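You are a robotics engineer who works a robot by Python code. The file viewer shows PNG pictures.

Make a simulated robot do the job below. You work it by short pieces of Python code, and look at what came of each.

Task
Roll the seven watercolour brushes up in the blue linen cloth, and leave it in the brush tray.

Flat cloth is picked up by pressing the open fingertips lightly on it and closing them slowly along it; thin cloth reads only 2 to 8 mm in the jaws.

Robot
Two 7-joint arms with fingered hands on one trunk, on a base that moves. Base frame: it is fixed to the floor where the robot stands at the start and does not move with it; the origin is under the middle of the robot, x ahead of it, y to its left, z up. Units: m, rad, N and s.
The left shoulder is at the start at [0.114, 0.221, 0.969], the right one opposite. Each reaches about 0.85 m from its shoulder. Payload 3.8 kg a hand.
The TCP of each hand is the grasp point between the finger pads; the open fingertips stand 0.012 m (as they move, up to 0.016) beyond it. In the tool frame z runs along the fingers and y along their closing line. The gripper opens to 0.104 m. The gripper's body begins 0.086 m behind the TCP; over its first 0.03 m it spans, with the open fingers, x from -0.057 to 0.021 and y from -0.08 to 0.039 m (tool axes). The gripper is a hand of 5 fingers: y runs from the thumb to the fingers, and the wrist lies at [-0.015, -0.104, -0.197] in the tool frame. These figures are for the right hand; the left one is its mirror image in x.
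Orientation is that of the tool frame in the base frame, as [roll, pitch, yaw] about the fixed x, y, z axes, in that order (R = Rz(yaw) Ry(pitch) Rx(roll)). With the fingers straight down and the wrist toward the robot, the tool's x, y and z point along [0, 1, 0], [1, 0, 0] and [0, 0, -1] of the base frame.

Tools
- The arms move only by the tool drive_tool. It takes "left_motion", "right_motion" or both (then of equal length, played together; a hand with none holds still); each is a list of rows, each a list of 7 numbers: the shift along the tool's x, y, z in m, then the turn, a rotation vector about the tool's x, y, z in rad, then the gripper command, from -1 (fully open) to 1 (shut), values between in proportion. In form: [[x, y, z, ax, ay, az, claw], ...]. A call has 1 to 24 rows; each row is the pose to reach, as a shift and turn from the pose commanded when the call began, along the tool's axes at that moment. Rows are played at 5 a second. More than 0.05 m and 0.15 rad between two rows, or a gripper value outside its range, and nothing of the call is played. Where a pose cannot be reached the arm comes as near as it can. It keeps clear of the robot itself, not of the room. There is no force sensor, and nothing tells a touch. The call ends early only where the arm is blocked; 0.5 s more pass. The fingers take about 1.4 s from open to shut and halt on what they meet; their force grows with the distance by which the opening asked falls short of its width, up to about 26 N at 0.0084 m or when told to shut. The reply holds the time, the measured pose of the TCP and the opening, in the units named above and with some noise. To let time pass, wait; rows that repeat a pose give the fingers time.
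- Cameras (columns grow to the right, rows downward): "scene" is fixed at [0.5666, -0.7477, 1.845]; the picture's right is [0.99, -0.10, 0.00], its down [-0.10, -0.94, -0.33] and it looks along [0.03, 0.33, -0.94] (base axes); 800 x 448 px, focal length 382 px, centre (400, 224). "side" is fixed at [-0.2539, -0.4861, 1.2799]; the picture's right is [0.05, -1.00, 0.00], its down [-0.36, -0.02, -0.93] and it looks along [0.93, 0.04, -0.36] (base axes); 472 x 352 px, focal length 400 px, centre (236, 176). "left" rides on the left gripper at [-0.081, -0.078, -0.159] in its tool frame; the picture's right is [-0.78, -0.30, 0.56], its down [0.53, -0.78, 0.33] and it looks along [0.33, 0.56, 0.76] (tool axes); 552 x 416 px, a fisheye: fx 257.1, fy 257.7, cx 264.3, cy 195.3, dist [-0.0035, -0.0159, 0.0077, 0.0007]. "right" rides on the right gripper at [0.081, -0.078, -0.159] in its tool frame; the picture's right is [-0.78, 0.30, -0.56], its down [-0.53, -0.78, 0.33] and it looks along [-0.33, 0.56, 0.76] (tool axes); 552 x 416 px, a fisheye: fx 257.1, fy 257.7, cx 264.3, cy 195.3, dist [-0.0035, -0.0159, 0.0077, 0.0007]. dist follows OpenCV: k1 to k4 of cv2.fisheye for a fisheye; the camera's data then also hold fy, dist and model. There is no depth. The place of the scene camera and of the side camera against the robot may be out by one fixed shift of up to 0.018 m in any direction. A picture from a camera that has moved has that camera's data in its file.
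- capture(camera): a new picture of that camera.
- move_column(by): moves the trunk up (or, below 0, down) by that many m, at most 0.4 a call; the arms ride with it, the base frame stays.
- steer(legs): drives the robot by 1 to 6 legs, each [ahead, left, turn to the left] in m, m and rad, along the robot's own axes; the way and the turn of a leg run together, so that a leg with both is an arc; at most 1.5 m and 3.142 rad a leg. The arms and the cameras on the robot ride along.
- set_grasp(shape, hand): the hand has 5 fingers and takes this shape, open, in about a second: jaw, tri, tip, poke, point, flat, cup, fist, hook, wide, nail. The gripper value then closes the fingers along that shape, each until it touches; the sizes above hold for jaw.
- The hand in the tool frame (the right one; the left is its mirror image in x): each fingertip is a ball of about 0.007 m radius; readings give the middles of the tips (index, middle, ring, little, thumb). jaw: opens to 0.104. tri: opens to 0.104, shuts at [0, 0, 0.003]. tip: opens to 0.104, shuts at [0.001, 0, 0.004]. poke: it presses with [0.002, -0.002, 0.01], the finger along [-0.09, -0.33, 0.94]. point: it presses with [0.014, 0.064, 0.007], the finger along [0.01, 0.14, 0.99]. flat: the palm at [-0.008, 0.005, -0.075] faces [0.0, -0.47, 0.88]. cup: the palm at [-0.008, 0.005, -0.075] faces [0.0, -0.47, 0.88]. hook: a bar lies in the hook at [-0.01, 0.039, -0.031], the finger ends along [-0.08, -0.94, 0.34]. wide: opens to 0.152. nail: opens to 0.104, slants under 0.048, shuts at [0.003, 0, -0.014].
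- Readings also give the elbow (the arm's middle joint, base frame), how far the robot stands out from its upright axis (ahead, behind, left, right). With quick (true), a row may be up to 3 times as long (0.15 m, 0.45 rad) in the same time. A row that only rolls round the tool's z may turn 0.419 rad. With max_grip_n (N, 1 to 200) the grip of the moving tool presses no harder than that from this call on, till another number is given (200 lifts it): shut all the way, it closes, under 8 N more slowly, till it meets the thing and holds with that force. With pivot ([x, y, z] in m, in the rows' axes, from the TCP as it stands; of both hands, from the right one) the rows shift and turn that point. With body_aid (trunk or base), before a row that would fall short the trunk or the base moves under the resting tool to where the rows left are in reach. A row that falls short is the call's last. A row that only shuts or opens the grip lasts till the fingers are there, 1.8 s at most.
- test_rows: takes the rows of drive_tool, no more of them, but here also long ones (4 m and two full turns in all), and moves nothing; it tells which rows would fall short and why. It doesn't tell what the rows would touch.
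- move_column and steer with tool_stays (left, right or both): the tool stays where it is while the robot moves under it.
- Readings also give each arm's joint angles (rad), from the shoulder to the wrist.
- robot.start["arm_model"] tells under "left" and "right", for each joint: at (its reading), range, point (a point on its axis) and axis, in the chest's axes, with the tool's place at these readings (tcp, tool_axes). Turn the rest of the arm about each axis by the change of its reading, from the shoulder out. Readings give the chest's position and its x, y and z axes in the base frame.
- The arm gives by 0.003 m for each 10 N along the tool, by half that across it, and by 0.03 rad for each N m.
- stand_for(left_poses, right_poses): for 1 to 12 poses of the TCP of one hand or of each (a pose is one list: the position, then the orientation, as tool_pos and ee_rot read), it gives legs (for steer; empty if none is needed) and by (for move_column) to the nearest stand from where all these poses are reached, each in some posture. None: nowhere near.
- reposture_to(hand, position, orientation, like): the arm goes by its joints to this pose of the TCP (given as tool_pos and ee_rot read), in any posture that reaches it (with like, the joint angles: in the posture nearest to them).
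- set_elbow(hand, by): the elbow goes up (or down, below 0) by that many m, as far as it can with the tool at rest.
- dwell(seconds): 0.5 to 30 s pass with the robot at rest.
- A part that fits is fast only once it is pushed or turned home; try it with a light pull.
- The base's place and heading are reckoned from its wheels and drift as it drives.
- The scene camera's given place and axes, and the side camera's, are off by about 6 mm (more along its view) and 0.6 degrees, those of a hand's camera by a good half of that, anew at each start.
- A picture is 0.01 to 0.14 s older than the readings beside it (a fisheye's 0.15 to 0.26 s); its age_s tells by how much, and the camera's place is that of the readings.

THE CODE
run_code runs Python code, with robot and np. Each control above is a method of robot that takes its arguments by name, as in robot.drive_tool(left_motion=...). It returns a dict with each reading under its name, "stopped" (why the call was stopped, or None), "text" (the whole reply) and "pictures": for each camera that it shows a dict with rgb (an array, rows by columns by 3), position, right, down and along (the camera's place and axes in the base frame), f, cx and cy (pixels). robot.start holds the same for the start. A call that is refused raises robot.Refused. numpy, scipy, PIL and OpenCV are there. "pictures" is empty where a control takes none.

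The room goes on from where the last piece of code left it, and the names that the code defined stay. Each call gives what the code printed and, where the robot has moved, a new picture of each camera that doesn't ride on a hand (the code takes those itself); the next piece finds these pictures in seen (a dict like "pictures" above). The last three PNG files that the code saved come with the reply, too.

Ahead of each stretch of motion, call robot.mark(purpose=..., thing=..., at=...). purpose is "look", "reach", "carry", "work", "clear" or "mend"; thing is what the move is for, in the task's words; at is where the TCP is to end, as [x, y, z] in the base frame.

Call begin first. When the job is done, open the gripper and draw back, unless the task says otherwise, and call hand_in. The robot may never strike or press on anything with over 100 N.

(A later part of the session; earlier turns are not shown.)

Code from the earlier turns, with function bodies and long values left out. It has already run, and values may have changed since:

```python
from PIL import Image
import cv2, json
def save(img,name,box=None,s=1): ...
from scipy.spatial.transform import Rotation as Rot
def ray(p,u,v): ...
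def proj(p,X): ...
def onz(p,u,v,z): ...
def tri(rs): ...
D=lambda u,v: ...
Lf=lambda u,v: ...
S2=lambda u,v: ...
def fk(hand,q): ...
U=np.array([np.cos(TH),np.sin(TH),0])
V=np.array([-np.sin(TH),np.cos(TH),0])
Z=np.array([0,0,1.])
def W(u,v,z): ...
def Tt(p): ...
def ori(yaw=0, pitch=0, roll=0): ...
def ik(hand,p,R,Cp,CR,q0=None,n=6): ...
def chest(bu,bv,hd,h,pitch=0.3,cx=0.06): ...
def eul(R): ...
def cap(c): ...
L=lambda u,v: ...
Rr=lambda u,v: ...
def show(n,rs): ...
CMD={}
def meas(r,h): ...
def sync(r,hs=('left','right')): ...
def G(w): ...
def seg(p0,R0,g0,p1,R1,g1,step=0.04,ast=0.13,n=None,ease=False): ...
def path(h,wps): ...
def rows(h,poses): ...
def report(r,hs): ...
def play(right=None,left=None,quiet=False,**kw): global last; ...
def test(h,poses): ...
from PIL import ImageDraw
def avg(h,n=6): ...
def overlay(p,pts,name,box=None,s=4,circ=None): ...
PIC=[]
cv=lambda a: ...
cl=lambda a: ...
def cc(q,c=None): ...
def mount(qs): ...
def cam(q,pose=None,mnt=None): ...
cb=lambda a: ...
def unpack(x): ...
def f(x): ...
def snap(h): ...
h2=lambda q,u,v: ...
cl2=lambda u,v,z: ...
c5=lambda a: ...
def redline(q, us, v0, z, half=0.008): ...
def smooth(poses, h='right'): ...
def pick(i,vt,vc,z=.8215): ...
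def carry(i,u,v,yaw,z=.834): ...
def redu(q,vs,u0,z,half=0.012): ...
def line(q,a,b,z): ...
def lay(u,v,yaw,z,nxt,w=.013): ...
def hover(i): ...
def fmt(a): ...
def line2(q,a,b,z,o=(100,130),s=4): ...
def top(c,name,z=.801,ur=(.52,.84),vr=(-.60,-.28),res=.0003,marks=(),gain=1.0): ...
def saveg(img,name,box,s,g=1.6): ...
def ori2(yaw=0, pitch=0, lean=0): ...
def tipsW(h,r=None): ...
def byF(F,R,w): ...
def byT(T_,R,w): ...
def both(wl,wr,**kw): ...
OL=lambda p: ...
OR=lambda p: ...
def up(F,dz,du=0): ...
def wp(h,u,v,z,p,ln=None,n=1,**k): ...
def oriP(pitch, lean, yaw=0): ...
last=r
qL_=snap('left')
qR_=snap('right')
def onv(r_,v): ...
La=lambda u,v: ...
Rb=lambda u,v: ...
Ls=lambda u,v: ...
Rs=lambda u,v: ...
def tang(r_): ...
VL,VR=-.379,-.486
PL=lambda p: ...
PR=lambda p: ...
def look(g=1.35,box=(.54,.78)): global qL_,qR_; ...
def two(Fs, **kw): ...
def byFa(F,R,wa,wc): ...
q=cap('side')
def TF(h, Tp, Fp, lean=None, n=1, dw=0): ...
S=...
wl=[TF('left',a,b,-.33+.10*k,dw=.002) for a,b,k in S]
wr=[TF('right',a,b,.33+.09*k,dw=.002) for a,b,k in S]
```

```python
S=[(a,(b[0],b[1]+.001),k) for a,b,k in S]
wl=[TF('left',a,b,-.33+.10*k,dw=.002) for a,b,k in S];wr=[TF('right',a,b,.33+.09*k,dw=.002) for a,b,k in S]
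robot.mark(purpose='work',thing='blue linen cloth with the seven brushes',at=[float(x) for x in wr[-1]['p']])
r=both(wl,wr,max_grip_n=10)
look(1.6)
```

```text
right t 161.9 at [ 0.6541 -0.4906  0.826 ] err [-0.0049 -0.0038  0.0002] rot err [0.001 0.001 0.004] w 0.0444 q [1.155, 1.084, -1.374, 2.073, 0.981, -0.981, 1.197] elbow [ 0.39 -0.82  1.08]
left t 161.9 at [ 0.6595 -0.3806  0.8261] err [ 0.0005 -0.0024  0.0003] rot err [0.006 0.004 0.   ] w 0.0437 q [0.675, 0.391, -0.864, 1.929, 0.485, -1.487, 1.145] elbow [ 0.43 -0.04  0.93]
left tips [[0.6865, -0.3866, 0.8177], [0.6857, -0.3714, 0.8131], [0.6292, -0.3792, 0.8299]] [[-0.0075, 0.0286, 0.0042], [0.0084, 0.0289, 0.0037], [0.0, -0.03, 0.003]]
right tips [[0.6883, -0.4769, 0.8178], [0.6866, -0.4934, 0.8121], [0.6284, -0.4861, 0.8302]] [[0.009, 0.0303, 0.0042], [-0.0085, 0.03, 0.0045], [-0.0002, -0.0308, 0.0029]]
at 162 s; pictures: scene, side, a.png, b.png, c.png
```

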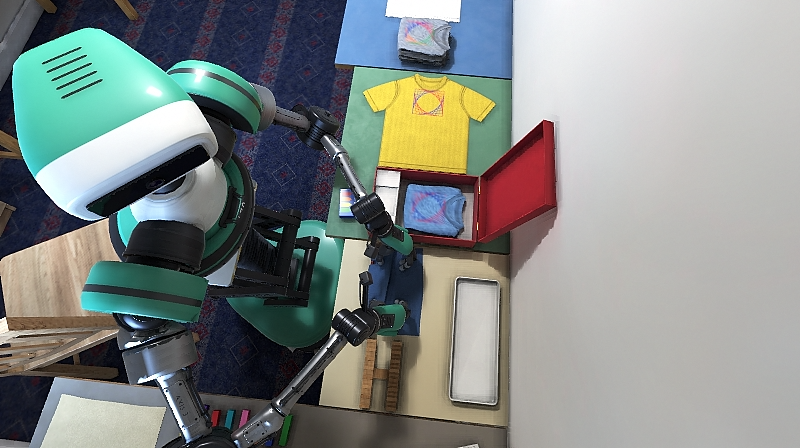

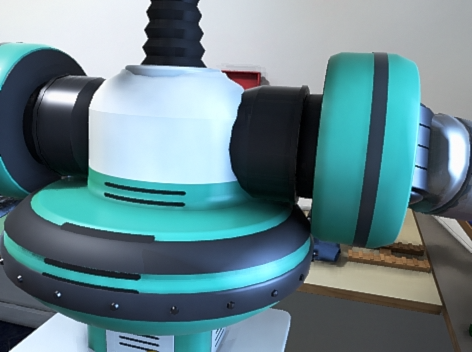

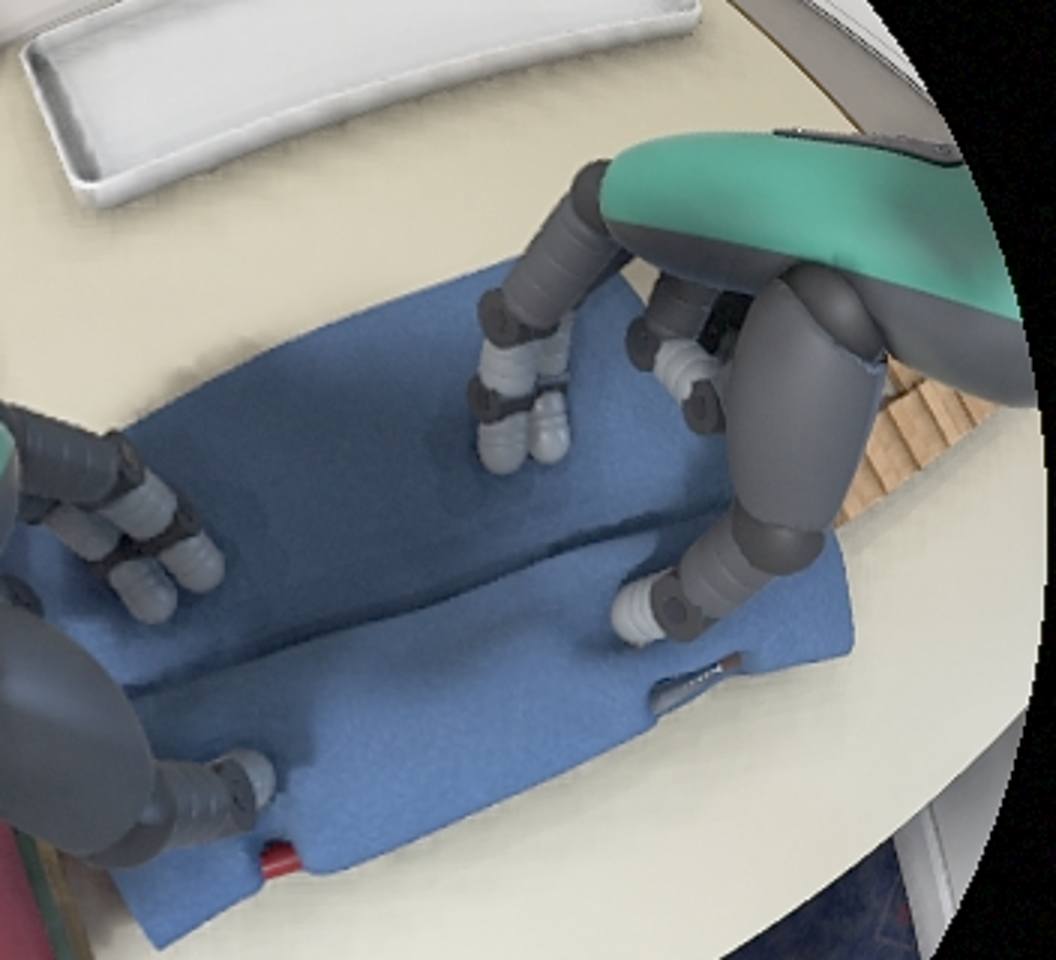

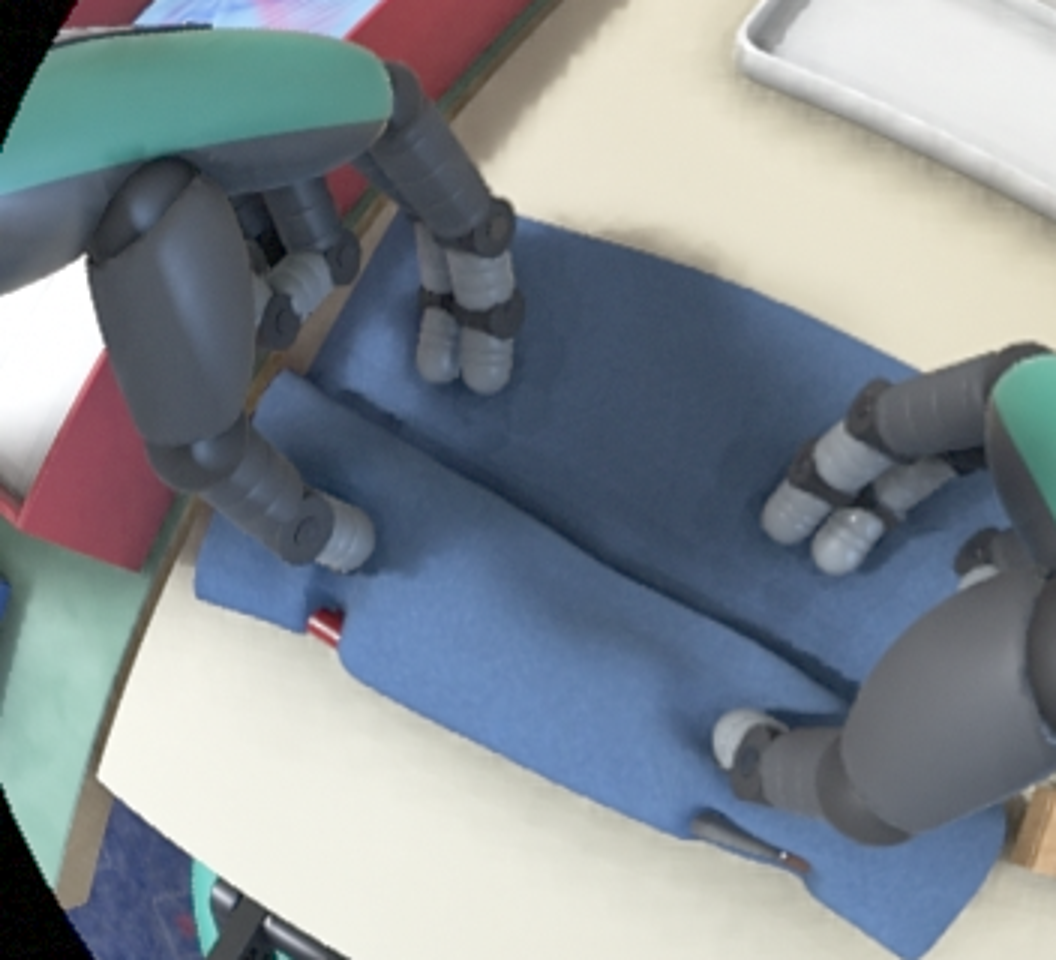

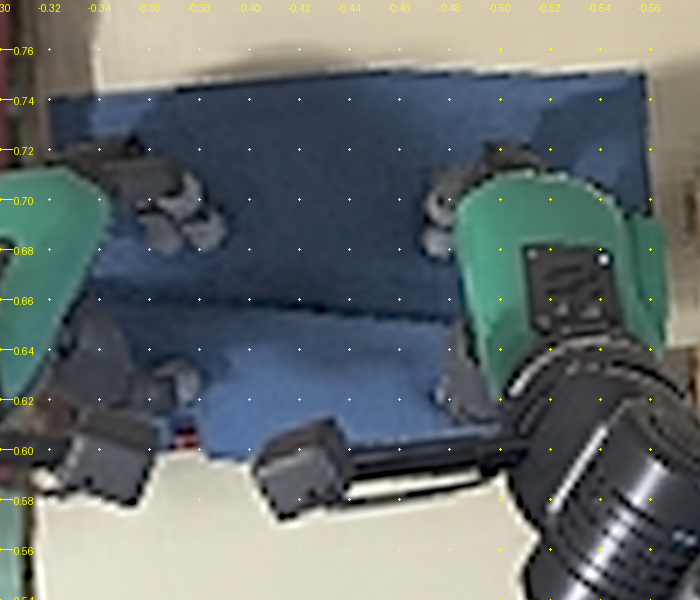

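```python
saveg(qR_['rgb'],'a.png',(50,140,200,290),7,1.8);saveg(qL_['rgb'],'b.png',(370,160,500,290),8,1.8)
q=cap('side');saveg(q['rgb'],'c.png',(300,220,380,290),12,1.5)
```

```text
at 162 s; pictures: a.png, b.png, c.png
```

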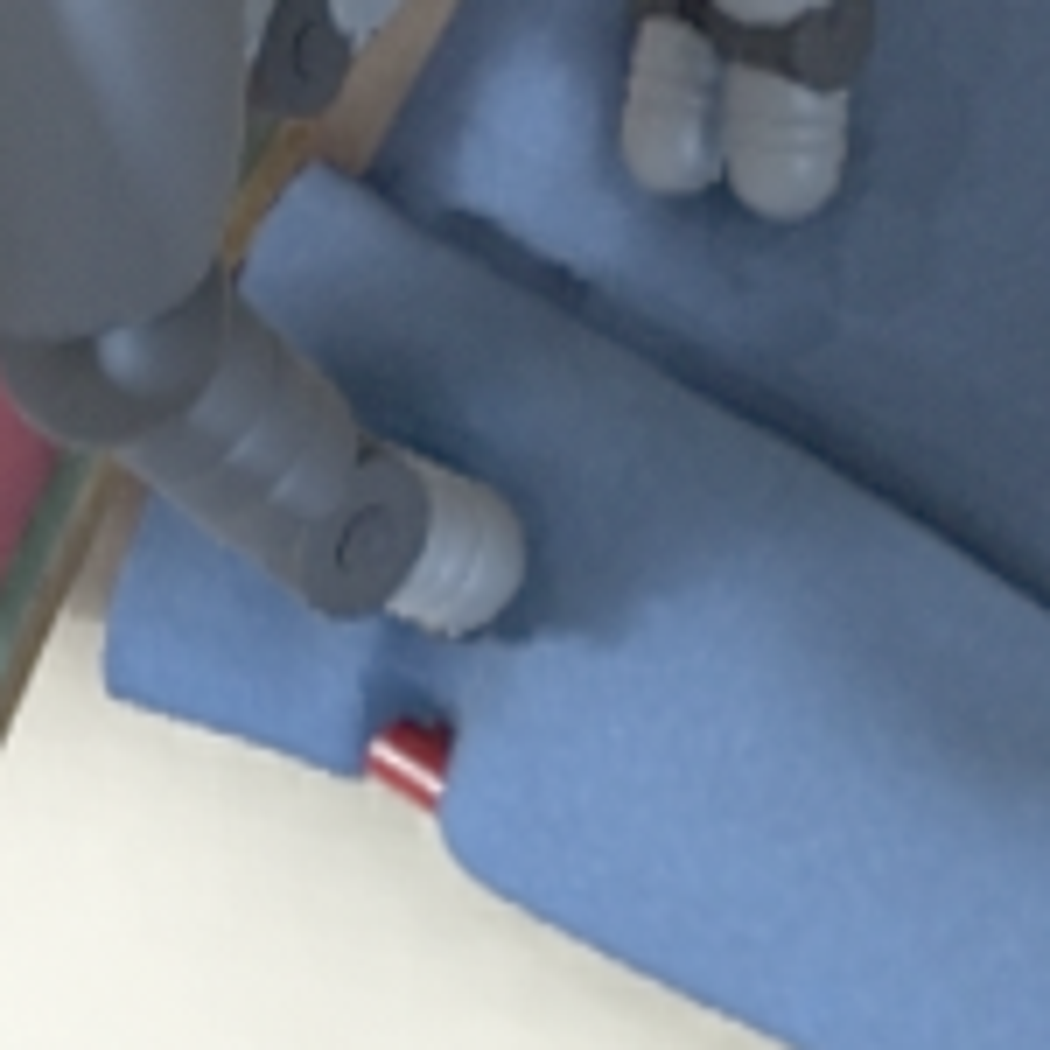

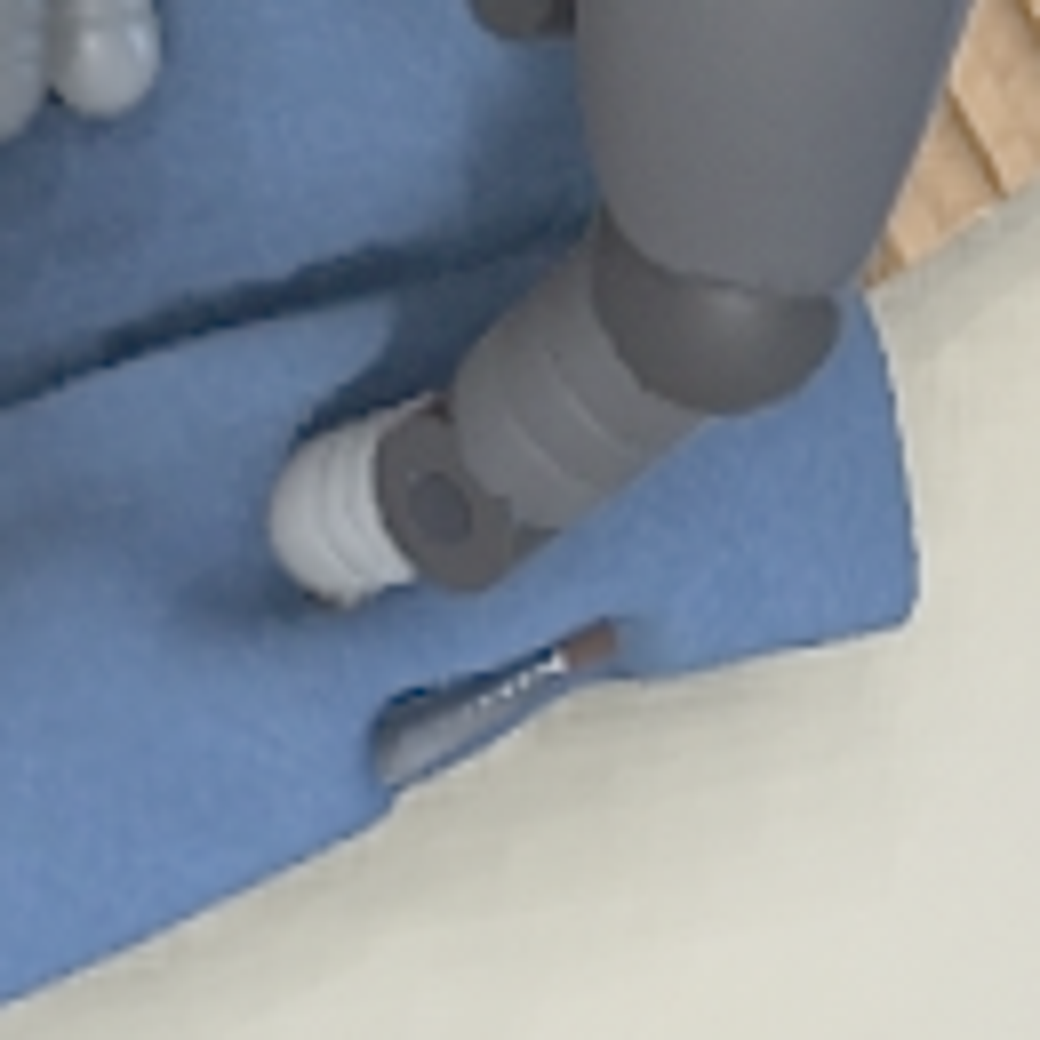

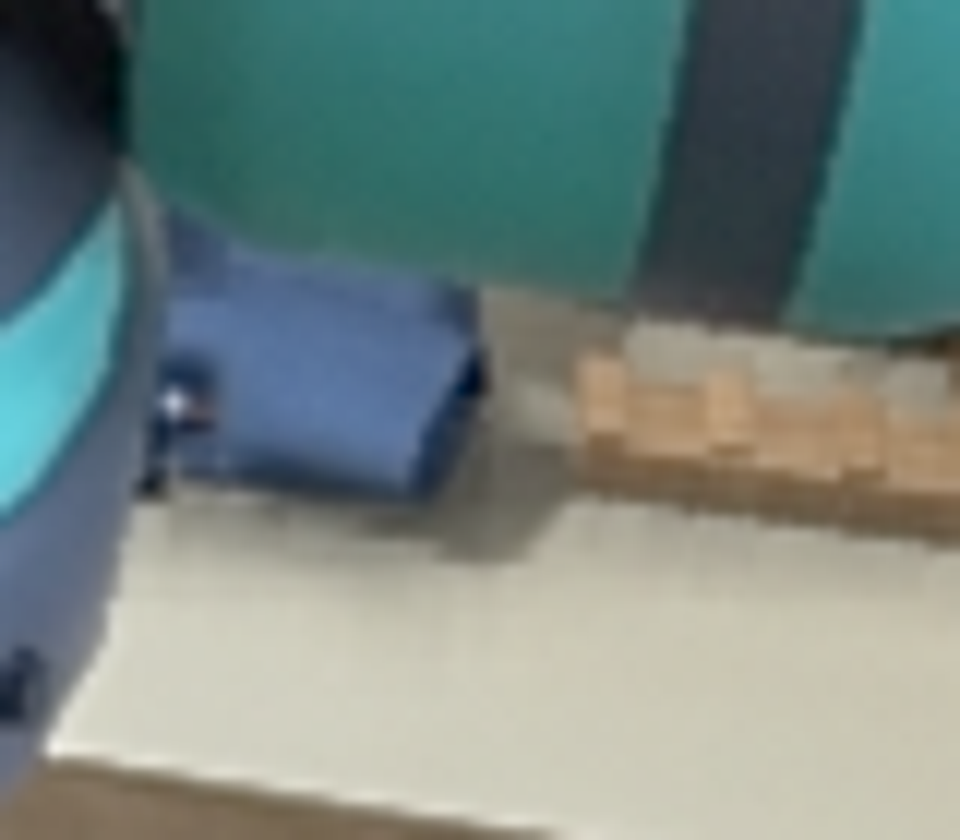

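```python
cL,cR=cam(qL_),cam(qR_)
def pl(x,y): return (200+x/3,20+y/3)
def pr(x,y): return (x/3,40+y/3)
def T2(a,b):
    X,e=tri([ray(cL,*a),ray(cR,*b)]);return Tt(X).round(4),np.round(e,4)
print('red',T2(pl(281,860),pr(326,626)))
print('ferrule start',T2(pl(655,703),pr(696,822)))
print('ferrule end',T2(pl(721,667),pr(784,857)))
print('bristle end',T2(pl(741,659),pr(806,868)))
print('back left corner',T2(pl(162,948),pr(197,596)))
print('back right corner',T2(pl(853,650),pr(908,958)))
top(cL,'a.png',z=.82,ur=(.56,.70),vr=(-.58,-.30),res=.00025,gain=1.6)
top(cR,'b.png',z=.82,ur=(.56,.70),vr=(-.58,-.30),res=.00025,gain=1.6)
print(Tt(cL['position']),Tt(cR['position']))
```

```text
red (array([ 0.6079, -0.3781,  0.8193]), array([0.0011, 0.0011]))
ferrule start (array([ 0.6023, -0.4863,  0.8104]), array([0.0012, 0.0012]))
ferrule end (array([ 0.6007, -0.5128,  0.8049]), array([0.0012, 0.0012]))
bristle end (array([ 0.5998, -0.5192,  0.8069]), array([0.0013, 0.0013]))
back left corner (array([ 0.5977, -0.3451,  0.8325]), array([0.0008, 0.0008]))
back right corner (array([ 0.5836, -0.554 ,  0.8144]), array([0.0017, 0.0017]))
[ 0.6238 -0.4033  1.0157] [ 0.6275 -0.4605  1.0139]
at 162 s; pictures: a.png, b.png
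```

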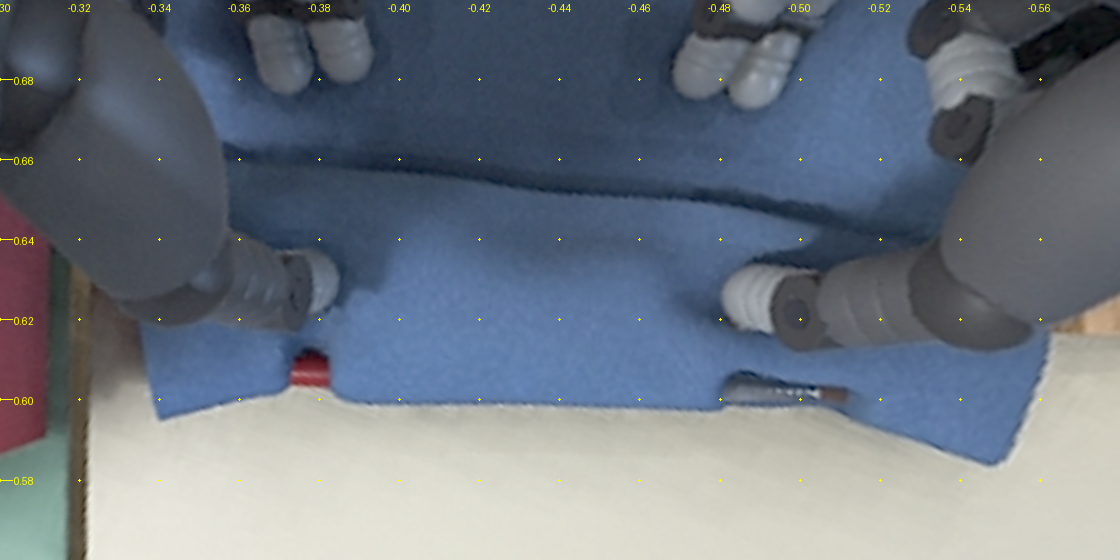

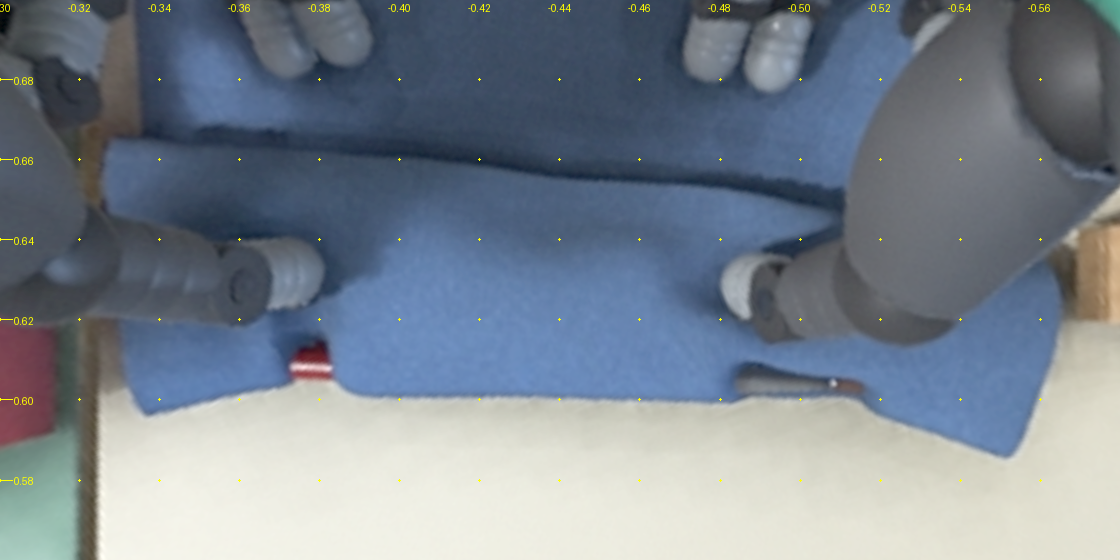

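```python
def rect(c,z,ur,vr,res,du=0):
    us=np.arange(ur[1],ur[0],-res)+du;vs=np.arange(vr[1],vr[0],-res)
    uu,vv=np.meshgrid(us,vs,indexing='ij')
    X=uu[...,None]*U+vv[...,None]*V+z*Z-c['position']
    x,y,zz=X@c['right'],X@c['down'],X@c['along']
    r=np.hypot(x,y);th=np.arctan2(r,zz);k=c['dist'];td=th*(1+k[0]*th**2+k[1]*th**4+k[2]*th**6+k[3]*th**8)
    mx=c['cx']+c['f']*td*x/r;my=c['cy']+c['fy']*td*y/r
    return cv2.remap(c['gray'],mx.astype(np.float32),my.astype(np.float32),cv2.INTER_CUBIC)
def avgcam(h,n=12):
    q=snap(h);c=cam(q);acc=[q['rgb'].astype(np.float32)]
    for i in range(n-1): acc.append(cap(h)['rgb'].astype(np.float32))
    c=dict(c);m=np.mean(acc,0);c['rgb']=m.astype(np.uint8);c['gray']=m.mean(2);return c
aL,aR=avgcam('left'),avgcam('right')
def hp(a): return cv2.GaussianBlur(a,(0,0),.8)-cv2.GaussianBlur(a,(0,0),3.5)
def sweep(aL,aR,ur,vr,du,zs=np.arange(.795,.846,.001),res=.0005,win=(9,61)):
    C=[]
    for z in zs:
        A=hp(rect(aL,z,ur,vr,res));B=hp(rect(aR,z,ur,vr,res,du))
        f=lambda x:cv2.blur(x,(win[1],win[0]))
        C.append(f(A*B)/np.sqrt(f(A*A)*f(B*B)+1e-6))
    return np.array(C),zs
for du in (0,.001,.002,.0025,.003,.004):
    C,zs=sweep(aL,aR,(.67,.72),(-.465,-.40),du,zs=np.arange(.79,.815,.001))
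    m=C.mean((1,2));print(du,zs[m.argmax()].round(3),m.max().round(3))
```

```text
0 0.798 0.023
0.001 0.813 0.04
0.002 0.812 0.058
0.0025 0.812 0.052
0.003 0.812 0.039
0.004 0.8 0.292
at 162 s; pictures: none, as the robot has not moved
```

```python
for du in (.0035,.004,.0045,.005,.0055):
    C,zs=sweep(aL,aR,(.67,.72),(-.465,-.40),du,zs=np.arange(.79,.815,.0005))
    m=C.mean((1,2));print('flat',du,zs[m.argmax()].round(4),m.max().round(3))
for du in (.002,.0025,.003,.0035,.004,.0045):
    C,zs=sweep(aL,aR,(.61,.645),(-.47,-.40),du)
    m=C.max(0).mean();print('top',du,m.round(3))
C,zs=sweep(aL,aR,(.59,.68),(-.56,-.33),.0035,win=(9,41))
Hh=zs[C.argmax(0)];Q=C.max(0)
for u in np.arange(.67,.596,-.004):
    i=int(round((.68-u)/.0005))
    print('%.3f'%u,' '.join('%5.1f(%.1f)'%((Hh[i,j]-.8)*1000,Q[i,j]) for j in [int(round((-.33-v)/.0005)) for v in (-.355,-.40,-.42,-.44,-.46,-.535)]))
```

```text
flat 0.0035 0.7995 0.118
flat 0.004 0.7995 0.295
flat 0.0045 0.7995 0.433
flat 0.005 0.7995 0.478
flat 0.0055 0.7995 0.417
top 0.002 0.719
top 0.0025 0.822
top 0.003 0.758
top 0.0035 0.569
top 0.004 0.417
top 0.0045 0.347
0.670   2.0(0.5)  36.0(0.6)   1.0(0.8)  -2.0(0.7)   1.0(0.5)  16.0(0.4)
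0.666  38.0(0.6)   5.0(0.7)   2.0(0.7)  -2.0(0.8)   8.0(0.6)  -2.0(0.4)
0.662   5.0(0.6)   6.0(1.0)  -2.0(0.9)  -1.0(0.9)  -5.0(0.9)  -2.0(0.4)
0.658  22.0(0.5)  10.0(1.0)   7.0(1.0)   1.0(1.0)  -5.0(1.0)   5.0(0.1)
0.654  37.0(0.4)  20.0(0.9)   8.0(1.0)   6.0(1.0)  -1.0(1.0)  36.0(0.4)
0.650   4.0(0.3)  42.0(0.8)  17.0(0.9)  10.0(1.0)   8.0(1.0)  45.0(0.5)
0.646  35.0(0.4)  26.0(0.6)  45.0(0.6)  34.0(0.9)  28.0(1.0)  40.0(0.3)
0.642   4.0(0.1)  26.0(0.6)  21.0(0.7)  14.0(0.8)  11.0(0.9)  39.0(0.3)
0.638  34.0(0.0)  15.0(0.6)  23.0(0.8)  16.0(0.9)  13.0(0.9)  36.0(0.1)
0.634  24.0(0.2)  27.0(0.7)  23.0(0.6)  20.0(0.6)  17.0(0.7)  29.0(0.1)
0.630  45.0(0.2)  23.0(0.8)  25.0(0.7)  21.0(0.7)  18.0(0.6)  41.0(0.1)
0.626  11.0(0.3)  22.0(0.7)  25.0(0.6)  22.0(0.6)  19.0(0.8)   3.0(0.1)
0.622  44.0(0.4)  35.0(0.5)  24.0(0.4)  23.0(0.4)  20.0(0.6)   3.0(0.1)
0.618  42.0(0.2)  14.0(0.4)  -3.0(0.5)  38.0(0.3)  31.0(0.7)  32.0(0.4)
0.614  41.0(0.1)  -5.0(0.3)  23.0(0.2)  22.0(0.4)  20.0(0.4)  38.0(0.2)
0.610  17.0(0.5)   8.0(0.3)   3.0(0.2)  20.0(0.3)  39.0(0.3)  34.0(0.2)
0.606  17.0(0.3)  38.0(0.3)   5.0(0.1)  22.0(0.2)   1.0(0.3)  33.0(0.2)
0.602   3.0(0.5)  25.0(0.7)  25.0(0.7)  27.0(0.7)  32.0(0.8)  36.0(0.3)
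0.598  -5.0(0.6)  44.0(0.6)  44.0(0.5)  45.0(0.6)   2.0(0.4)   4.0(0.3)
at 162 s; pictures: none, as the robot has not moved
```

```python
print(len(PIC))
ims=[]
sel=list(range(max(0,len(PIC)-42),len(PIC)-2))
Wd=276;Hd=208
sheet=Image.new('RGB',(Wd*7,Hd*6))
for k,i in enumerate(sel):
    im=Image.fromarray(PIC[i]['rgb']).resize((Wd,Hd));ImageDraw.Draw(im).text((4,4),'%d %s'%(i,PIC[i]['h']),fill=(255,255,0));sheet.paste(im,((k%7)*Wd,(k//7)*Hd))
sheet.save('a.png')
saveg(aR['rgb'],'b.png',(50,140,352,360),4,1.8);saveg(aL['rgb'],'c.png',(220,140,500,345),4,1.8)
```

```text
90
at 162 s; pictures: a.png, b.png, c.png
```

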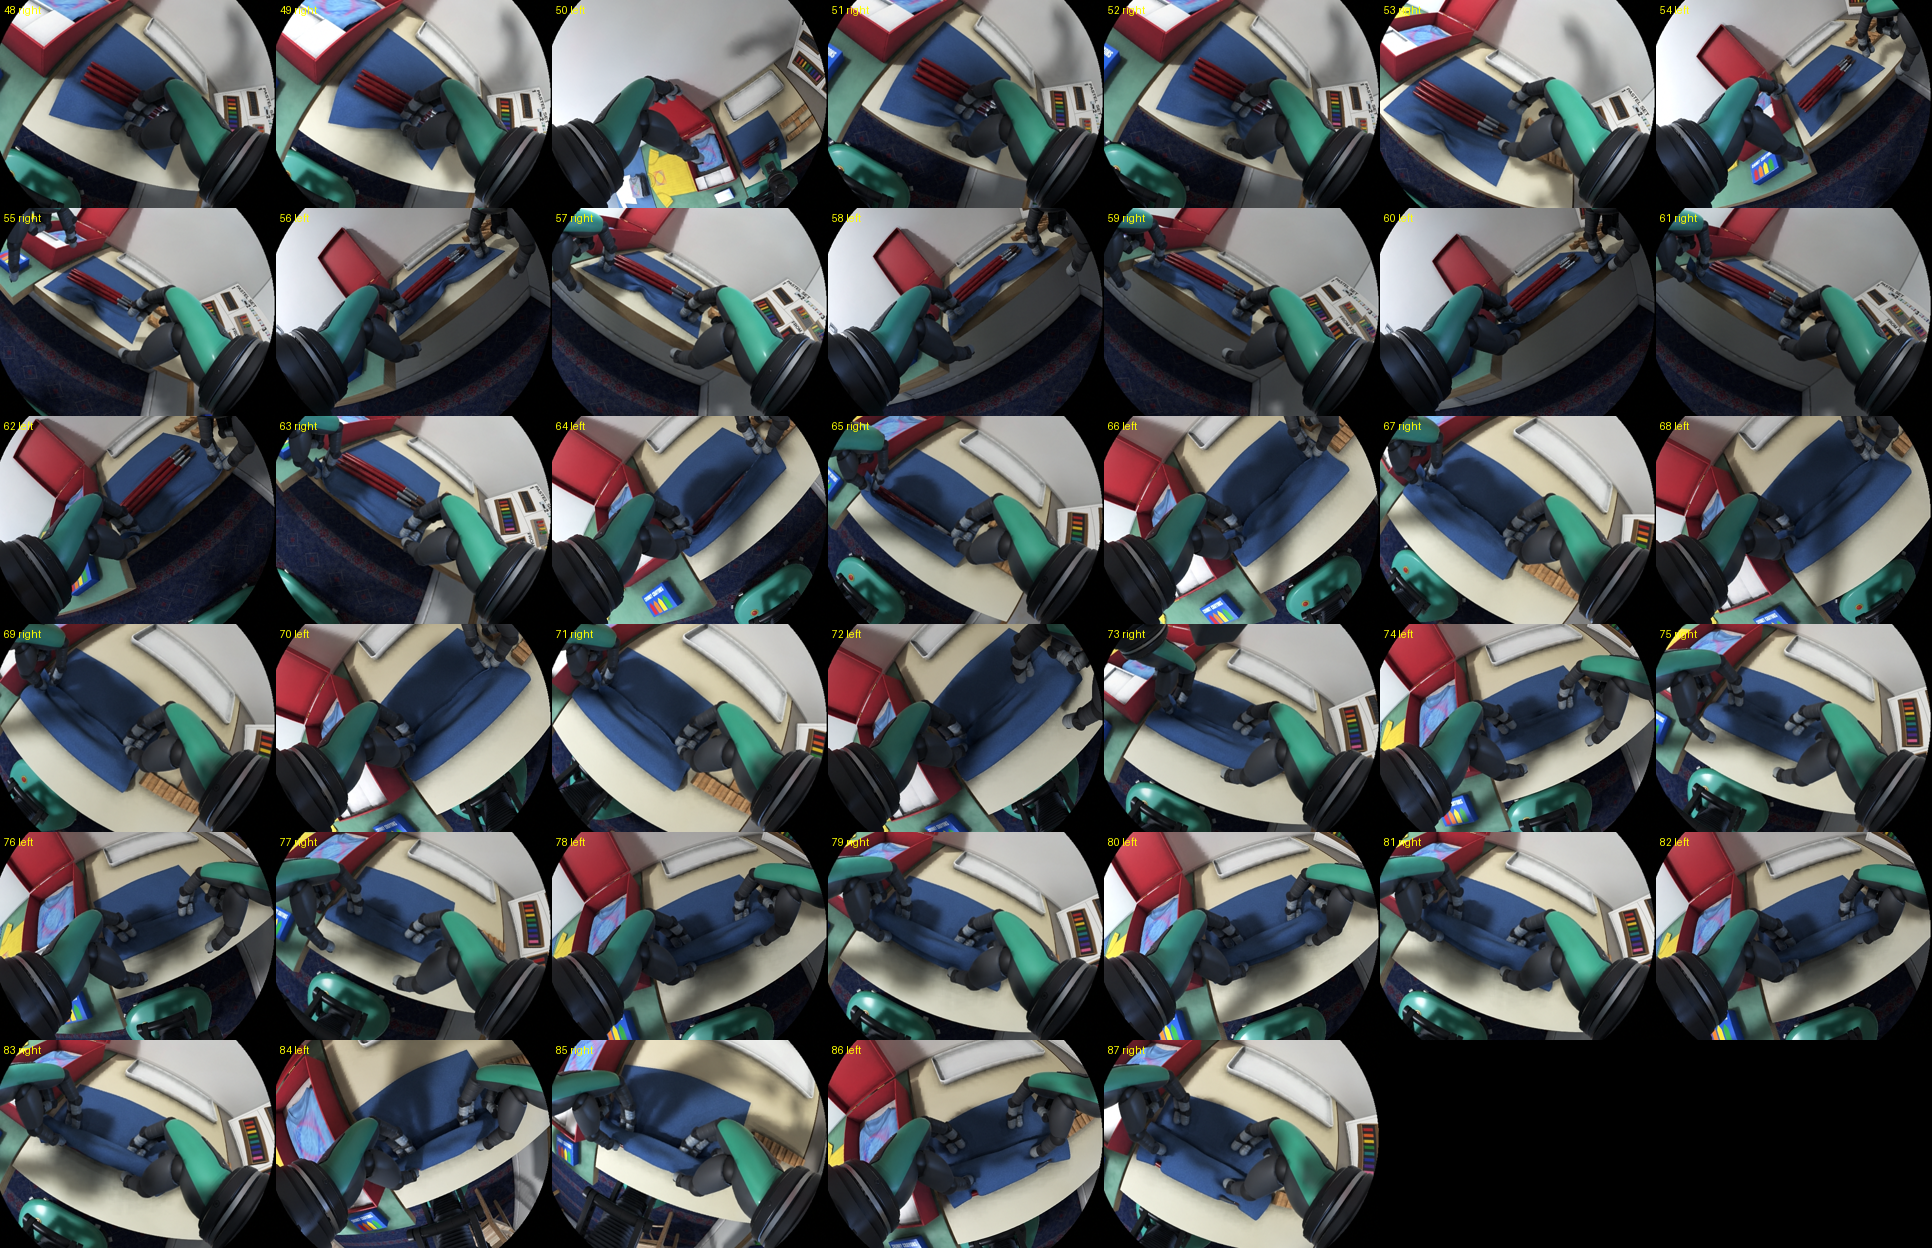

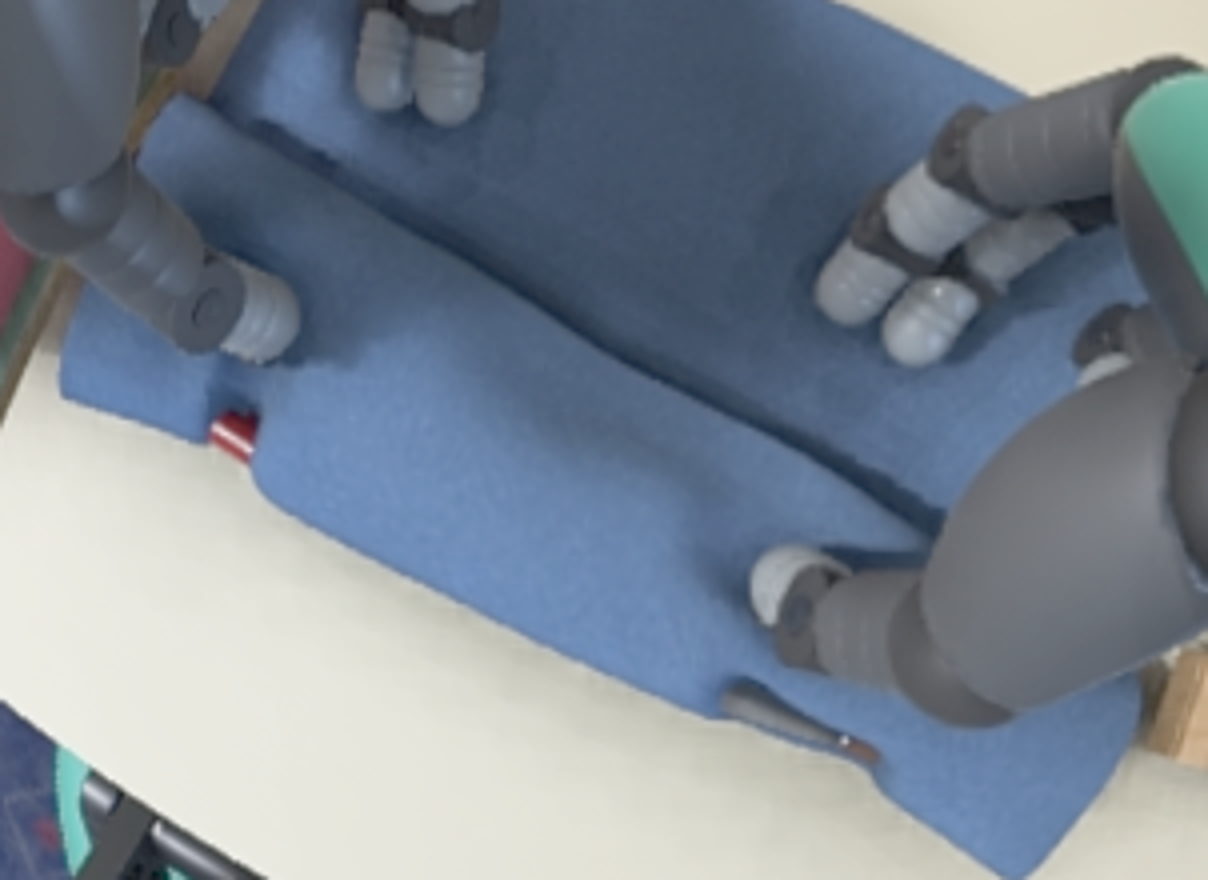

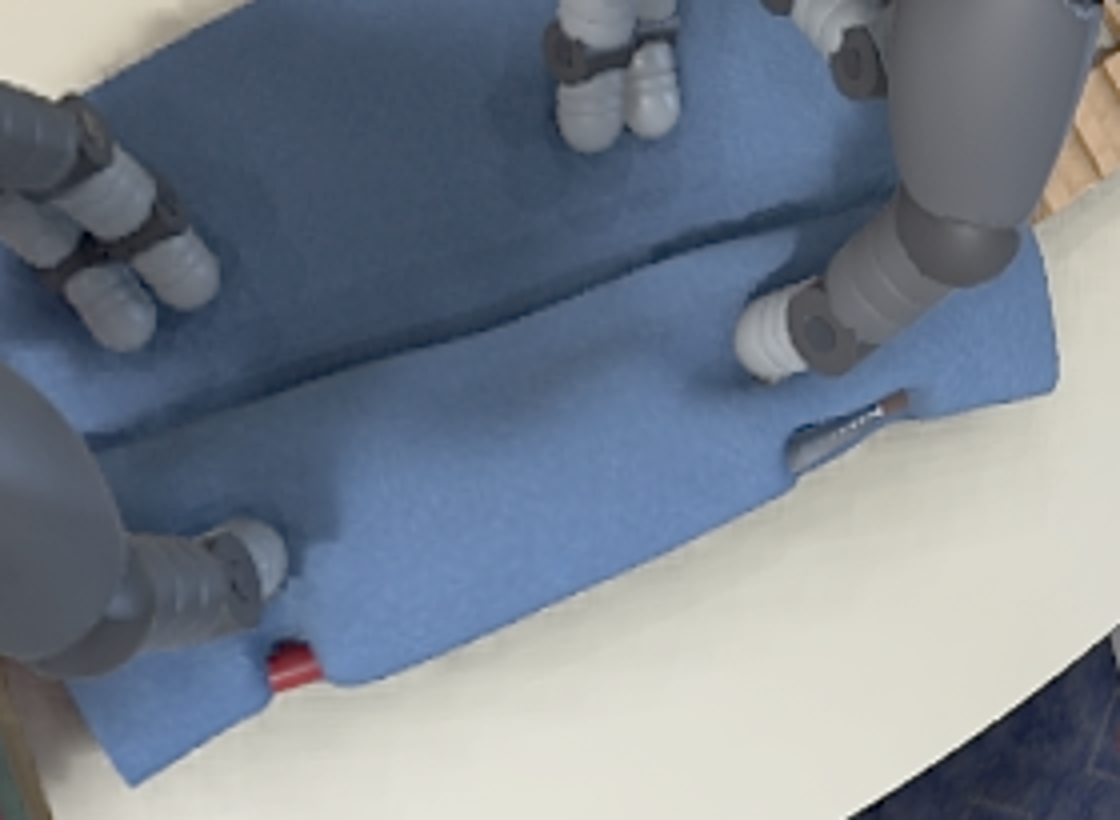

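```python
saveg(PIC[53]['rgb'],'a.png',(40,120,300,380),4,1.8);saveg(PIC[69]['rgb'],'b.png',(20,80,300,360),4,1.8);saveg(PIC[65]['rgb'],'c.png',(40,80,300,330),4,1.8)
```

```text
at 162 s; pictures: a.png, b.png, c.png
```

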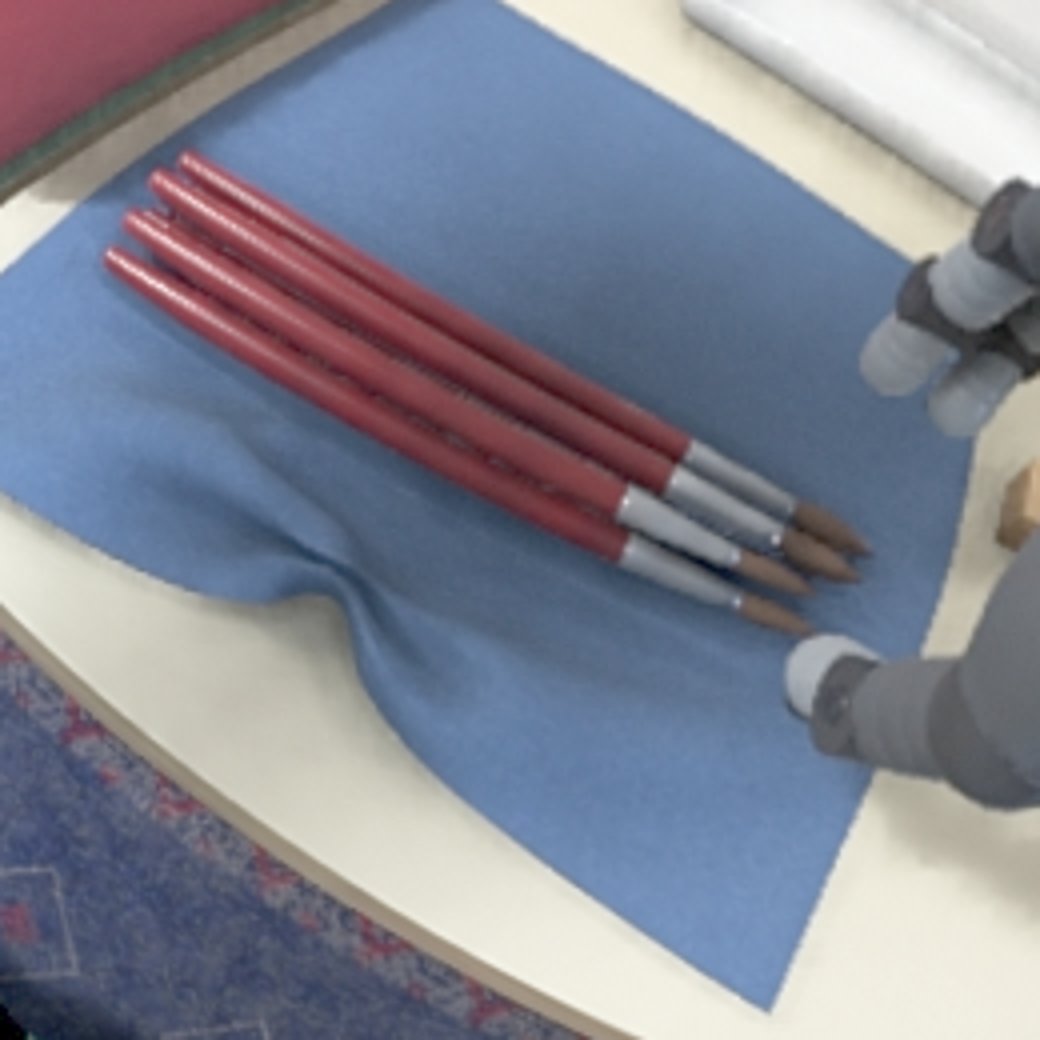

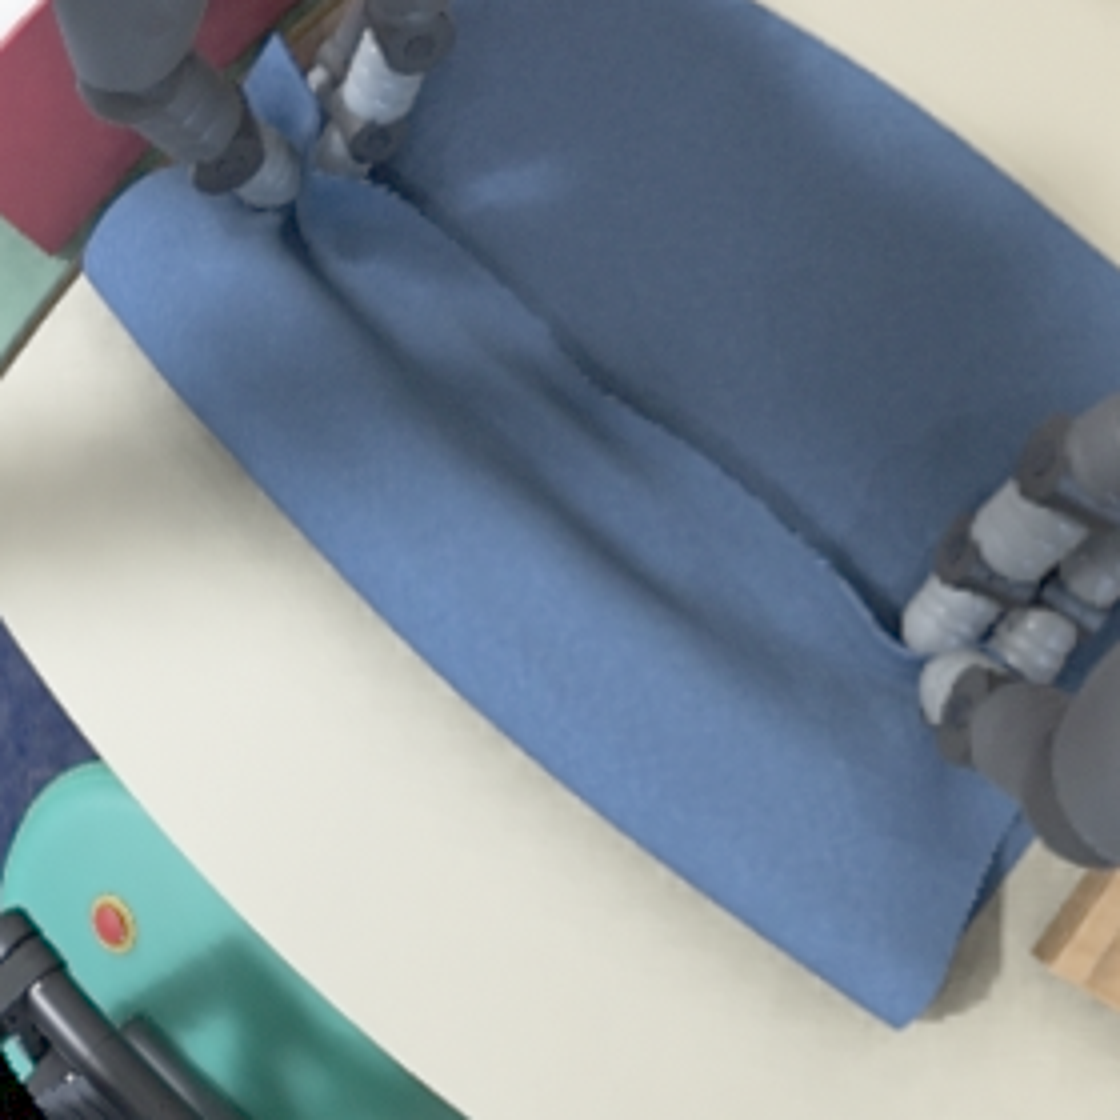

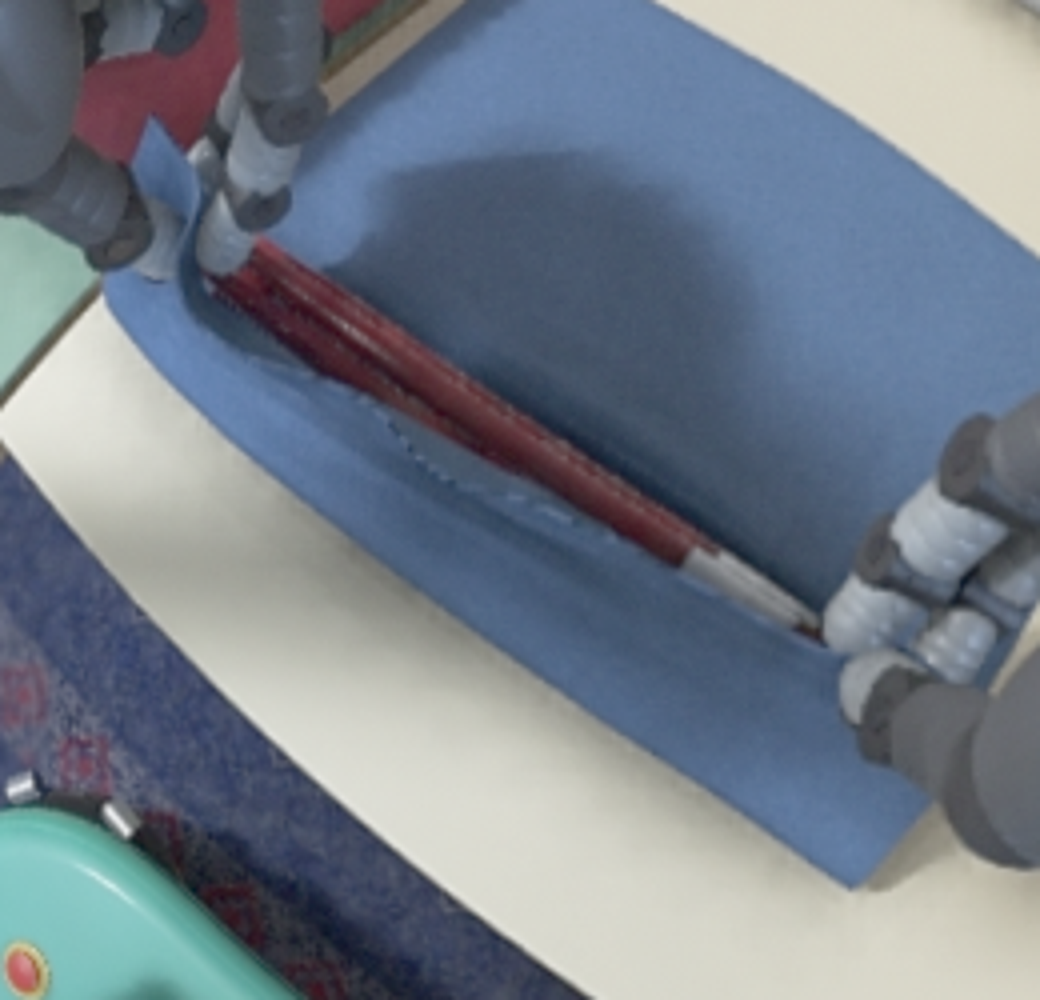

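```python
def gc(q):
    c=dict(cam(q));c['gray']=q['rgb'].astype(np.float32).mean(2);return c
for k,i in enumerate((73,75,77)):
    top(cam(PIC[i]),'abc'[k]+'.png',z=.812,ur=(.56,.78),vr=(-.58,-.30),res=.0003,gain=1.9)
```

```text
at 162 s; pictures: a.png, b.png, c.png
```

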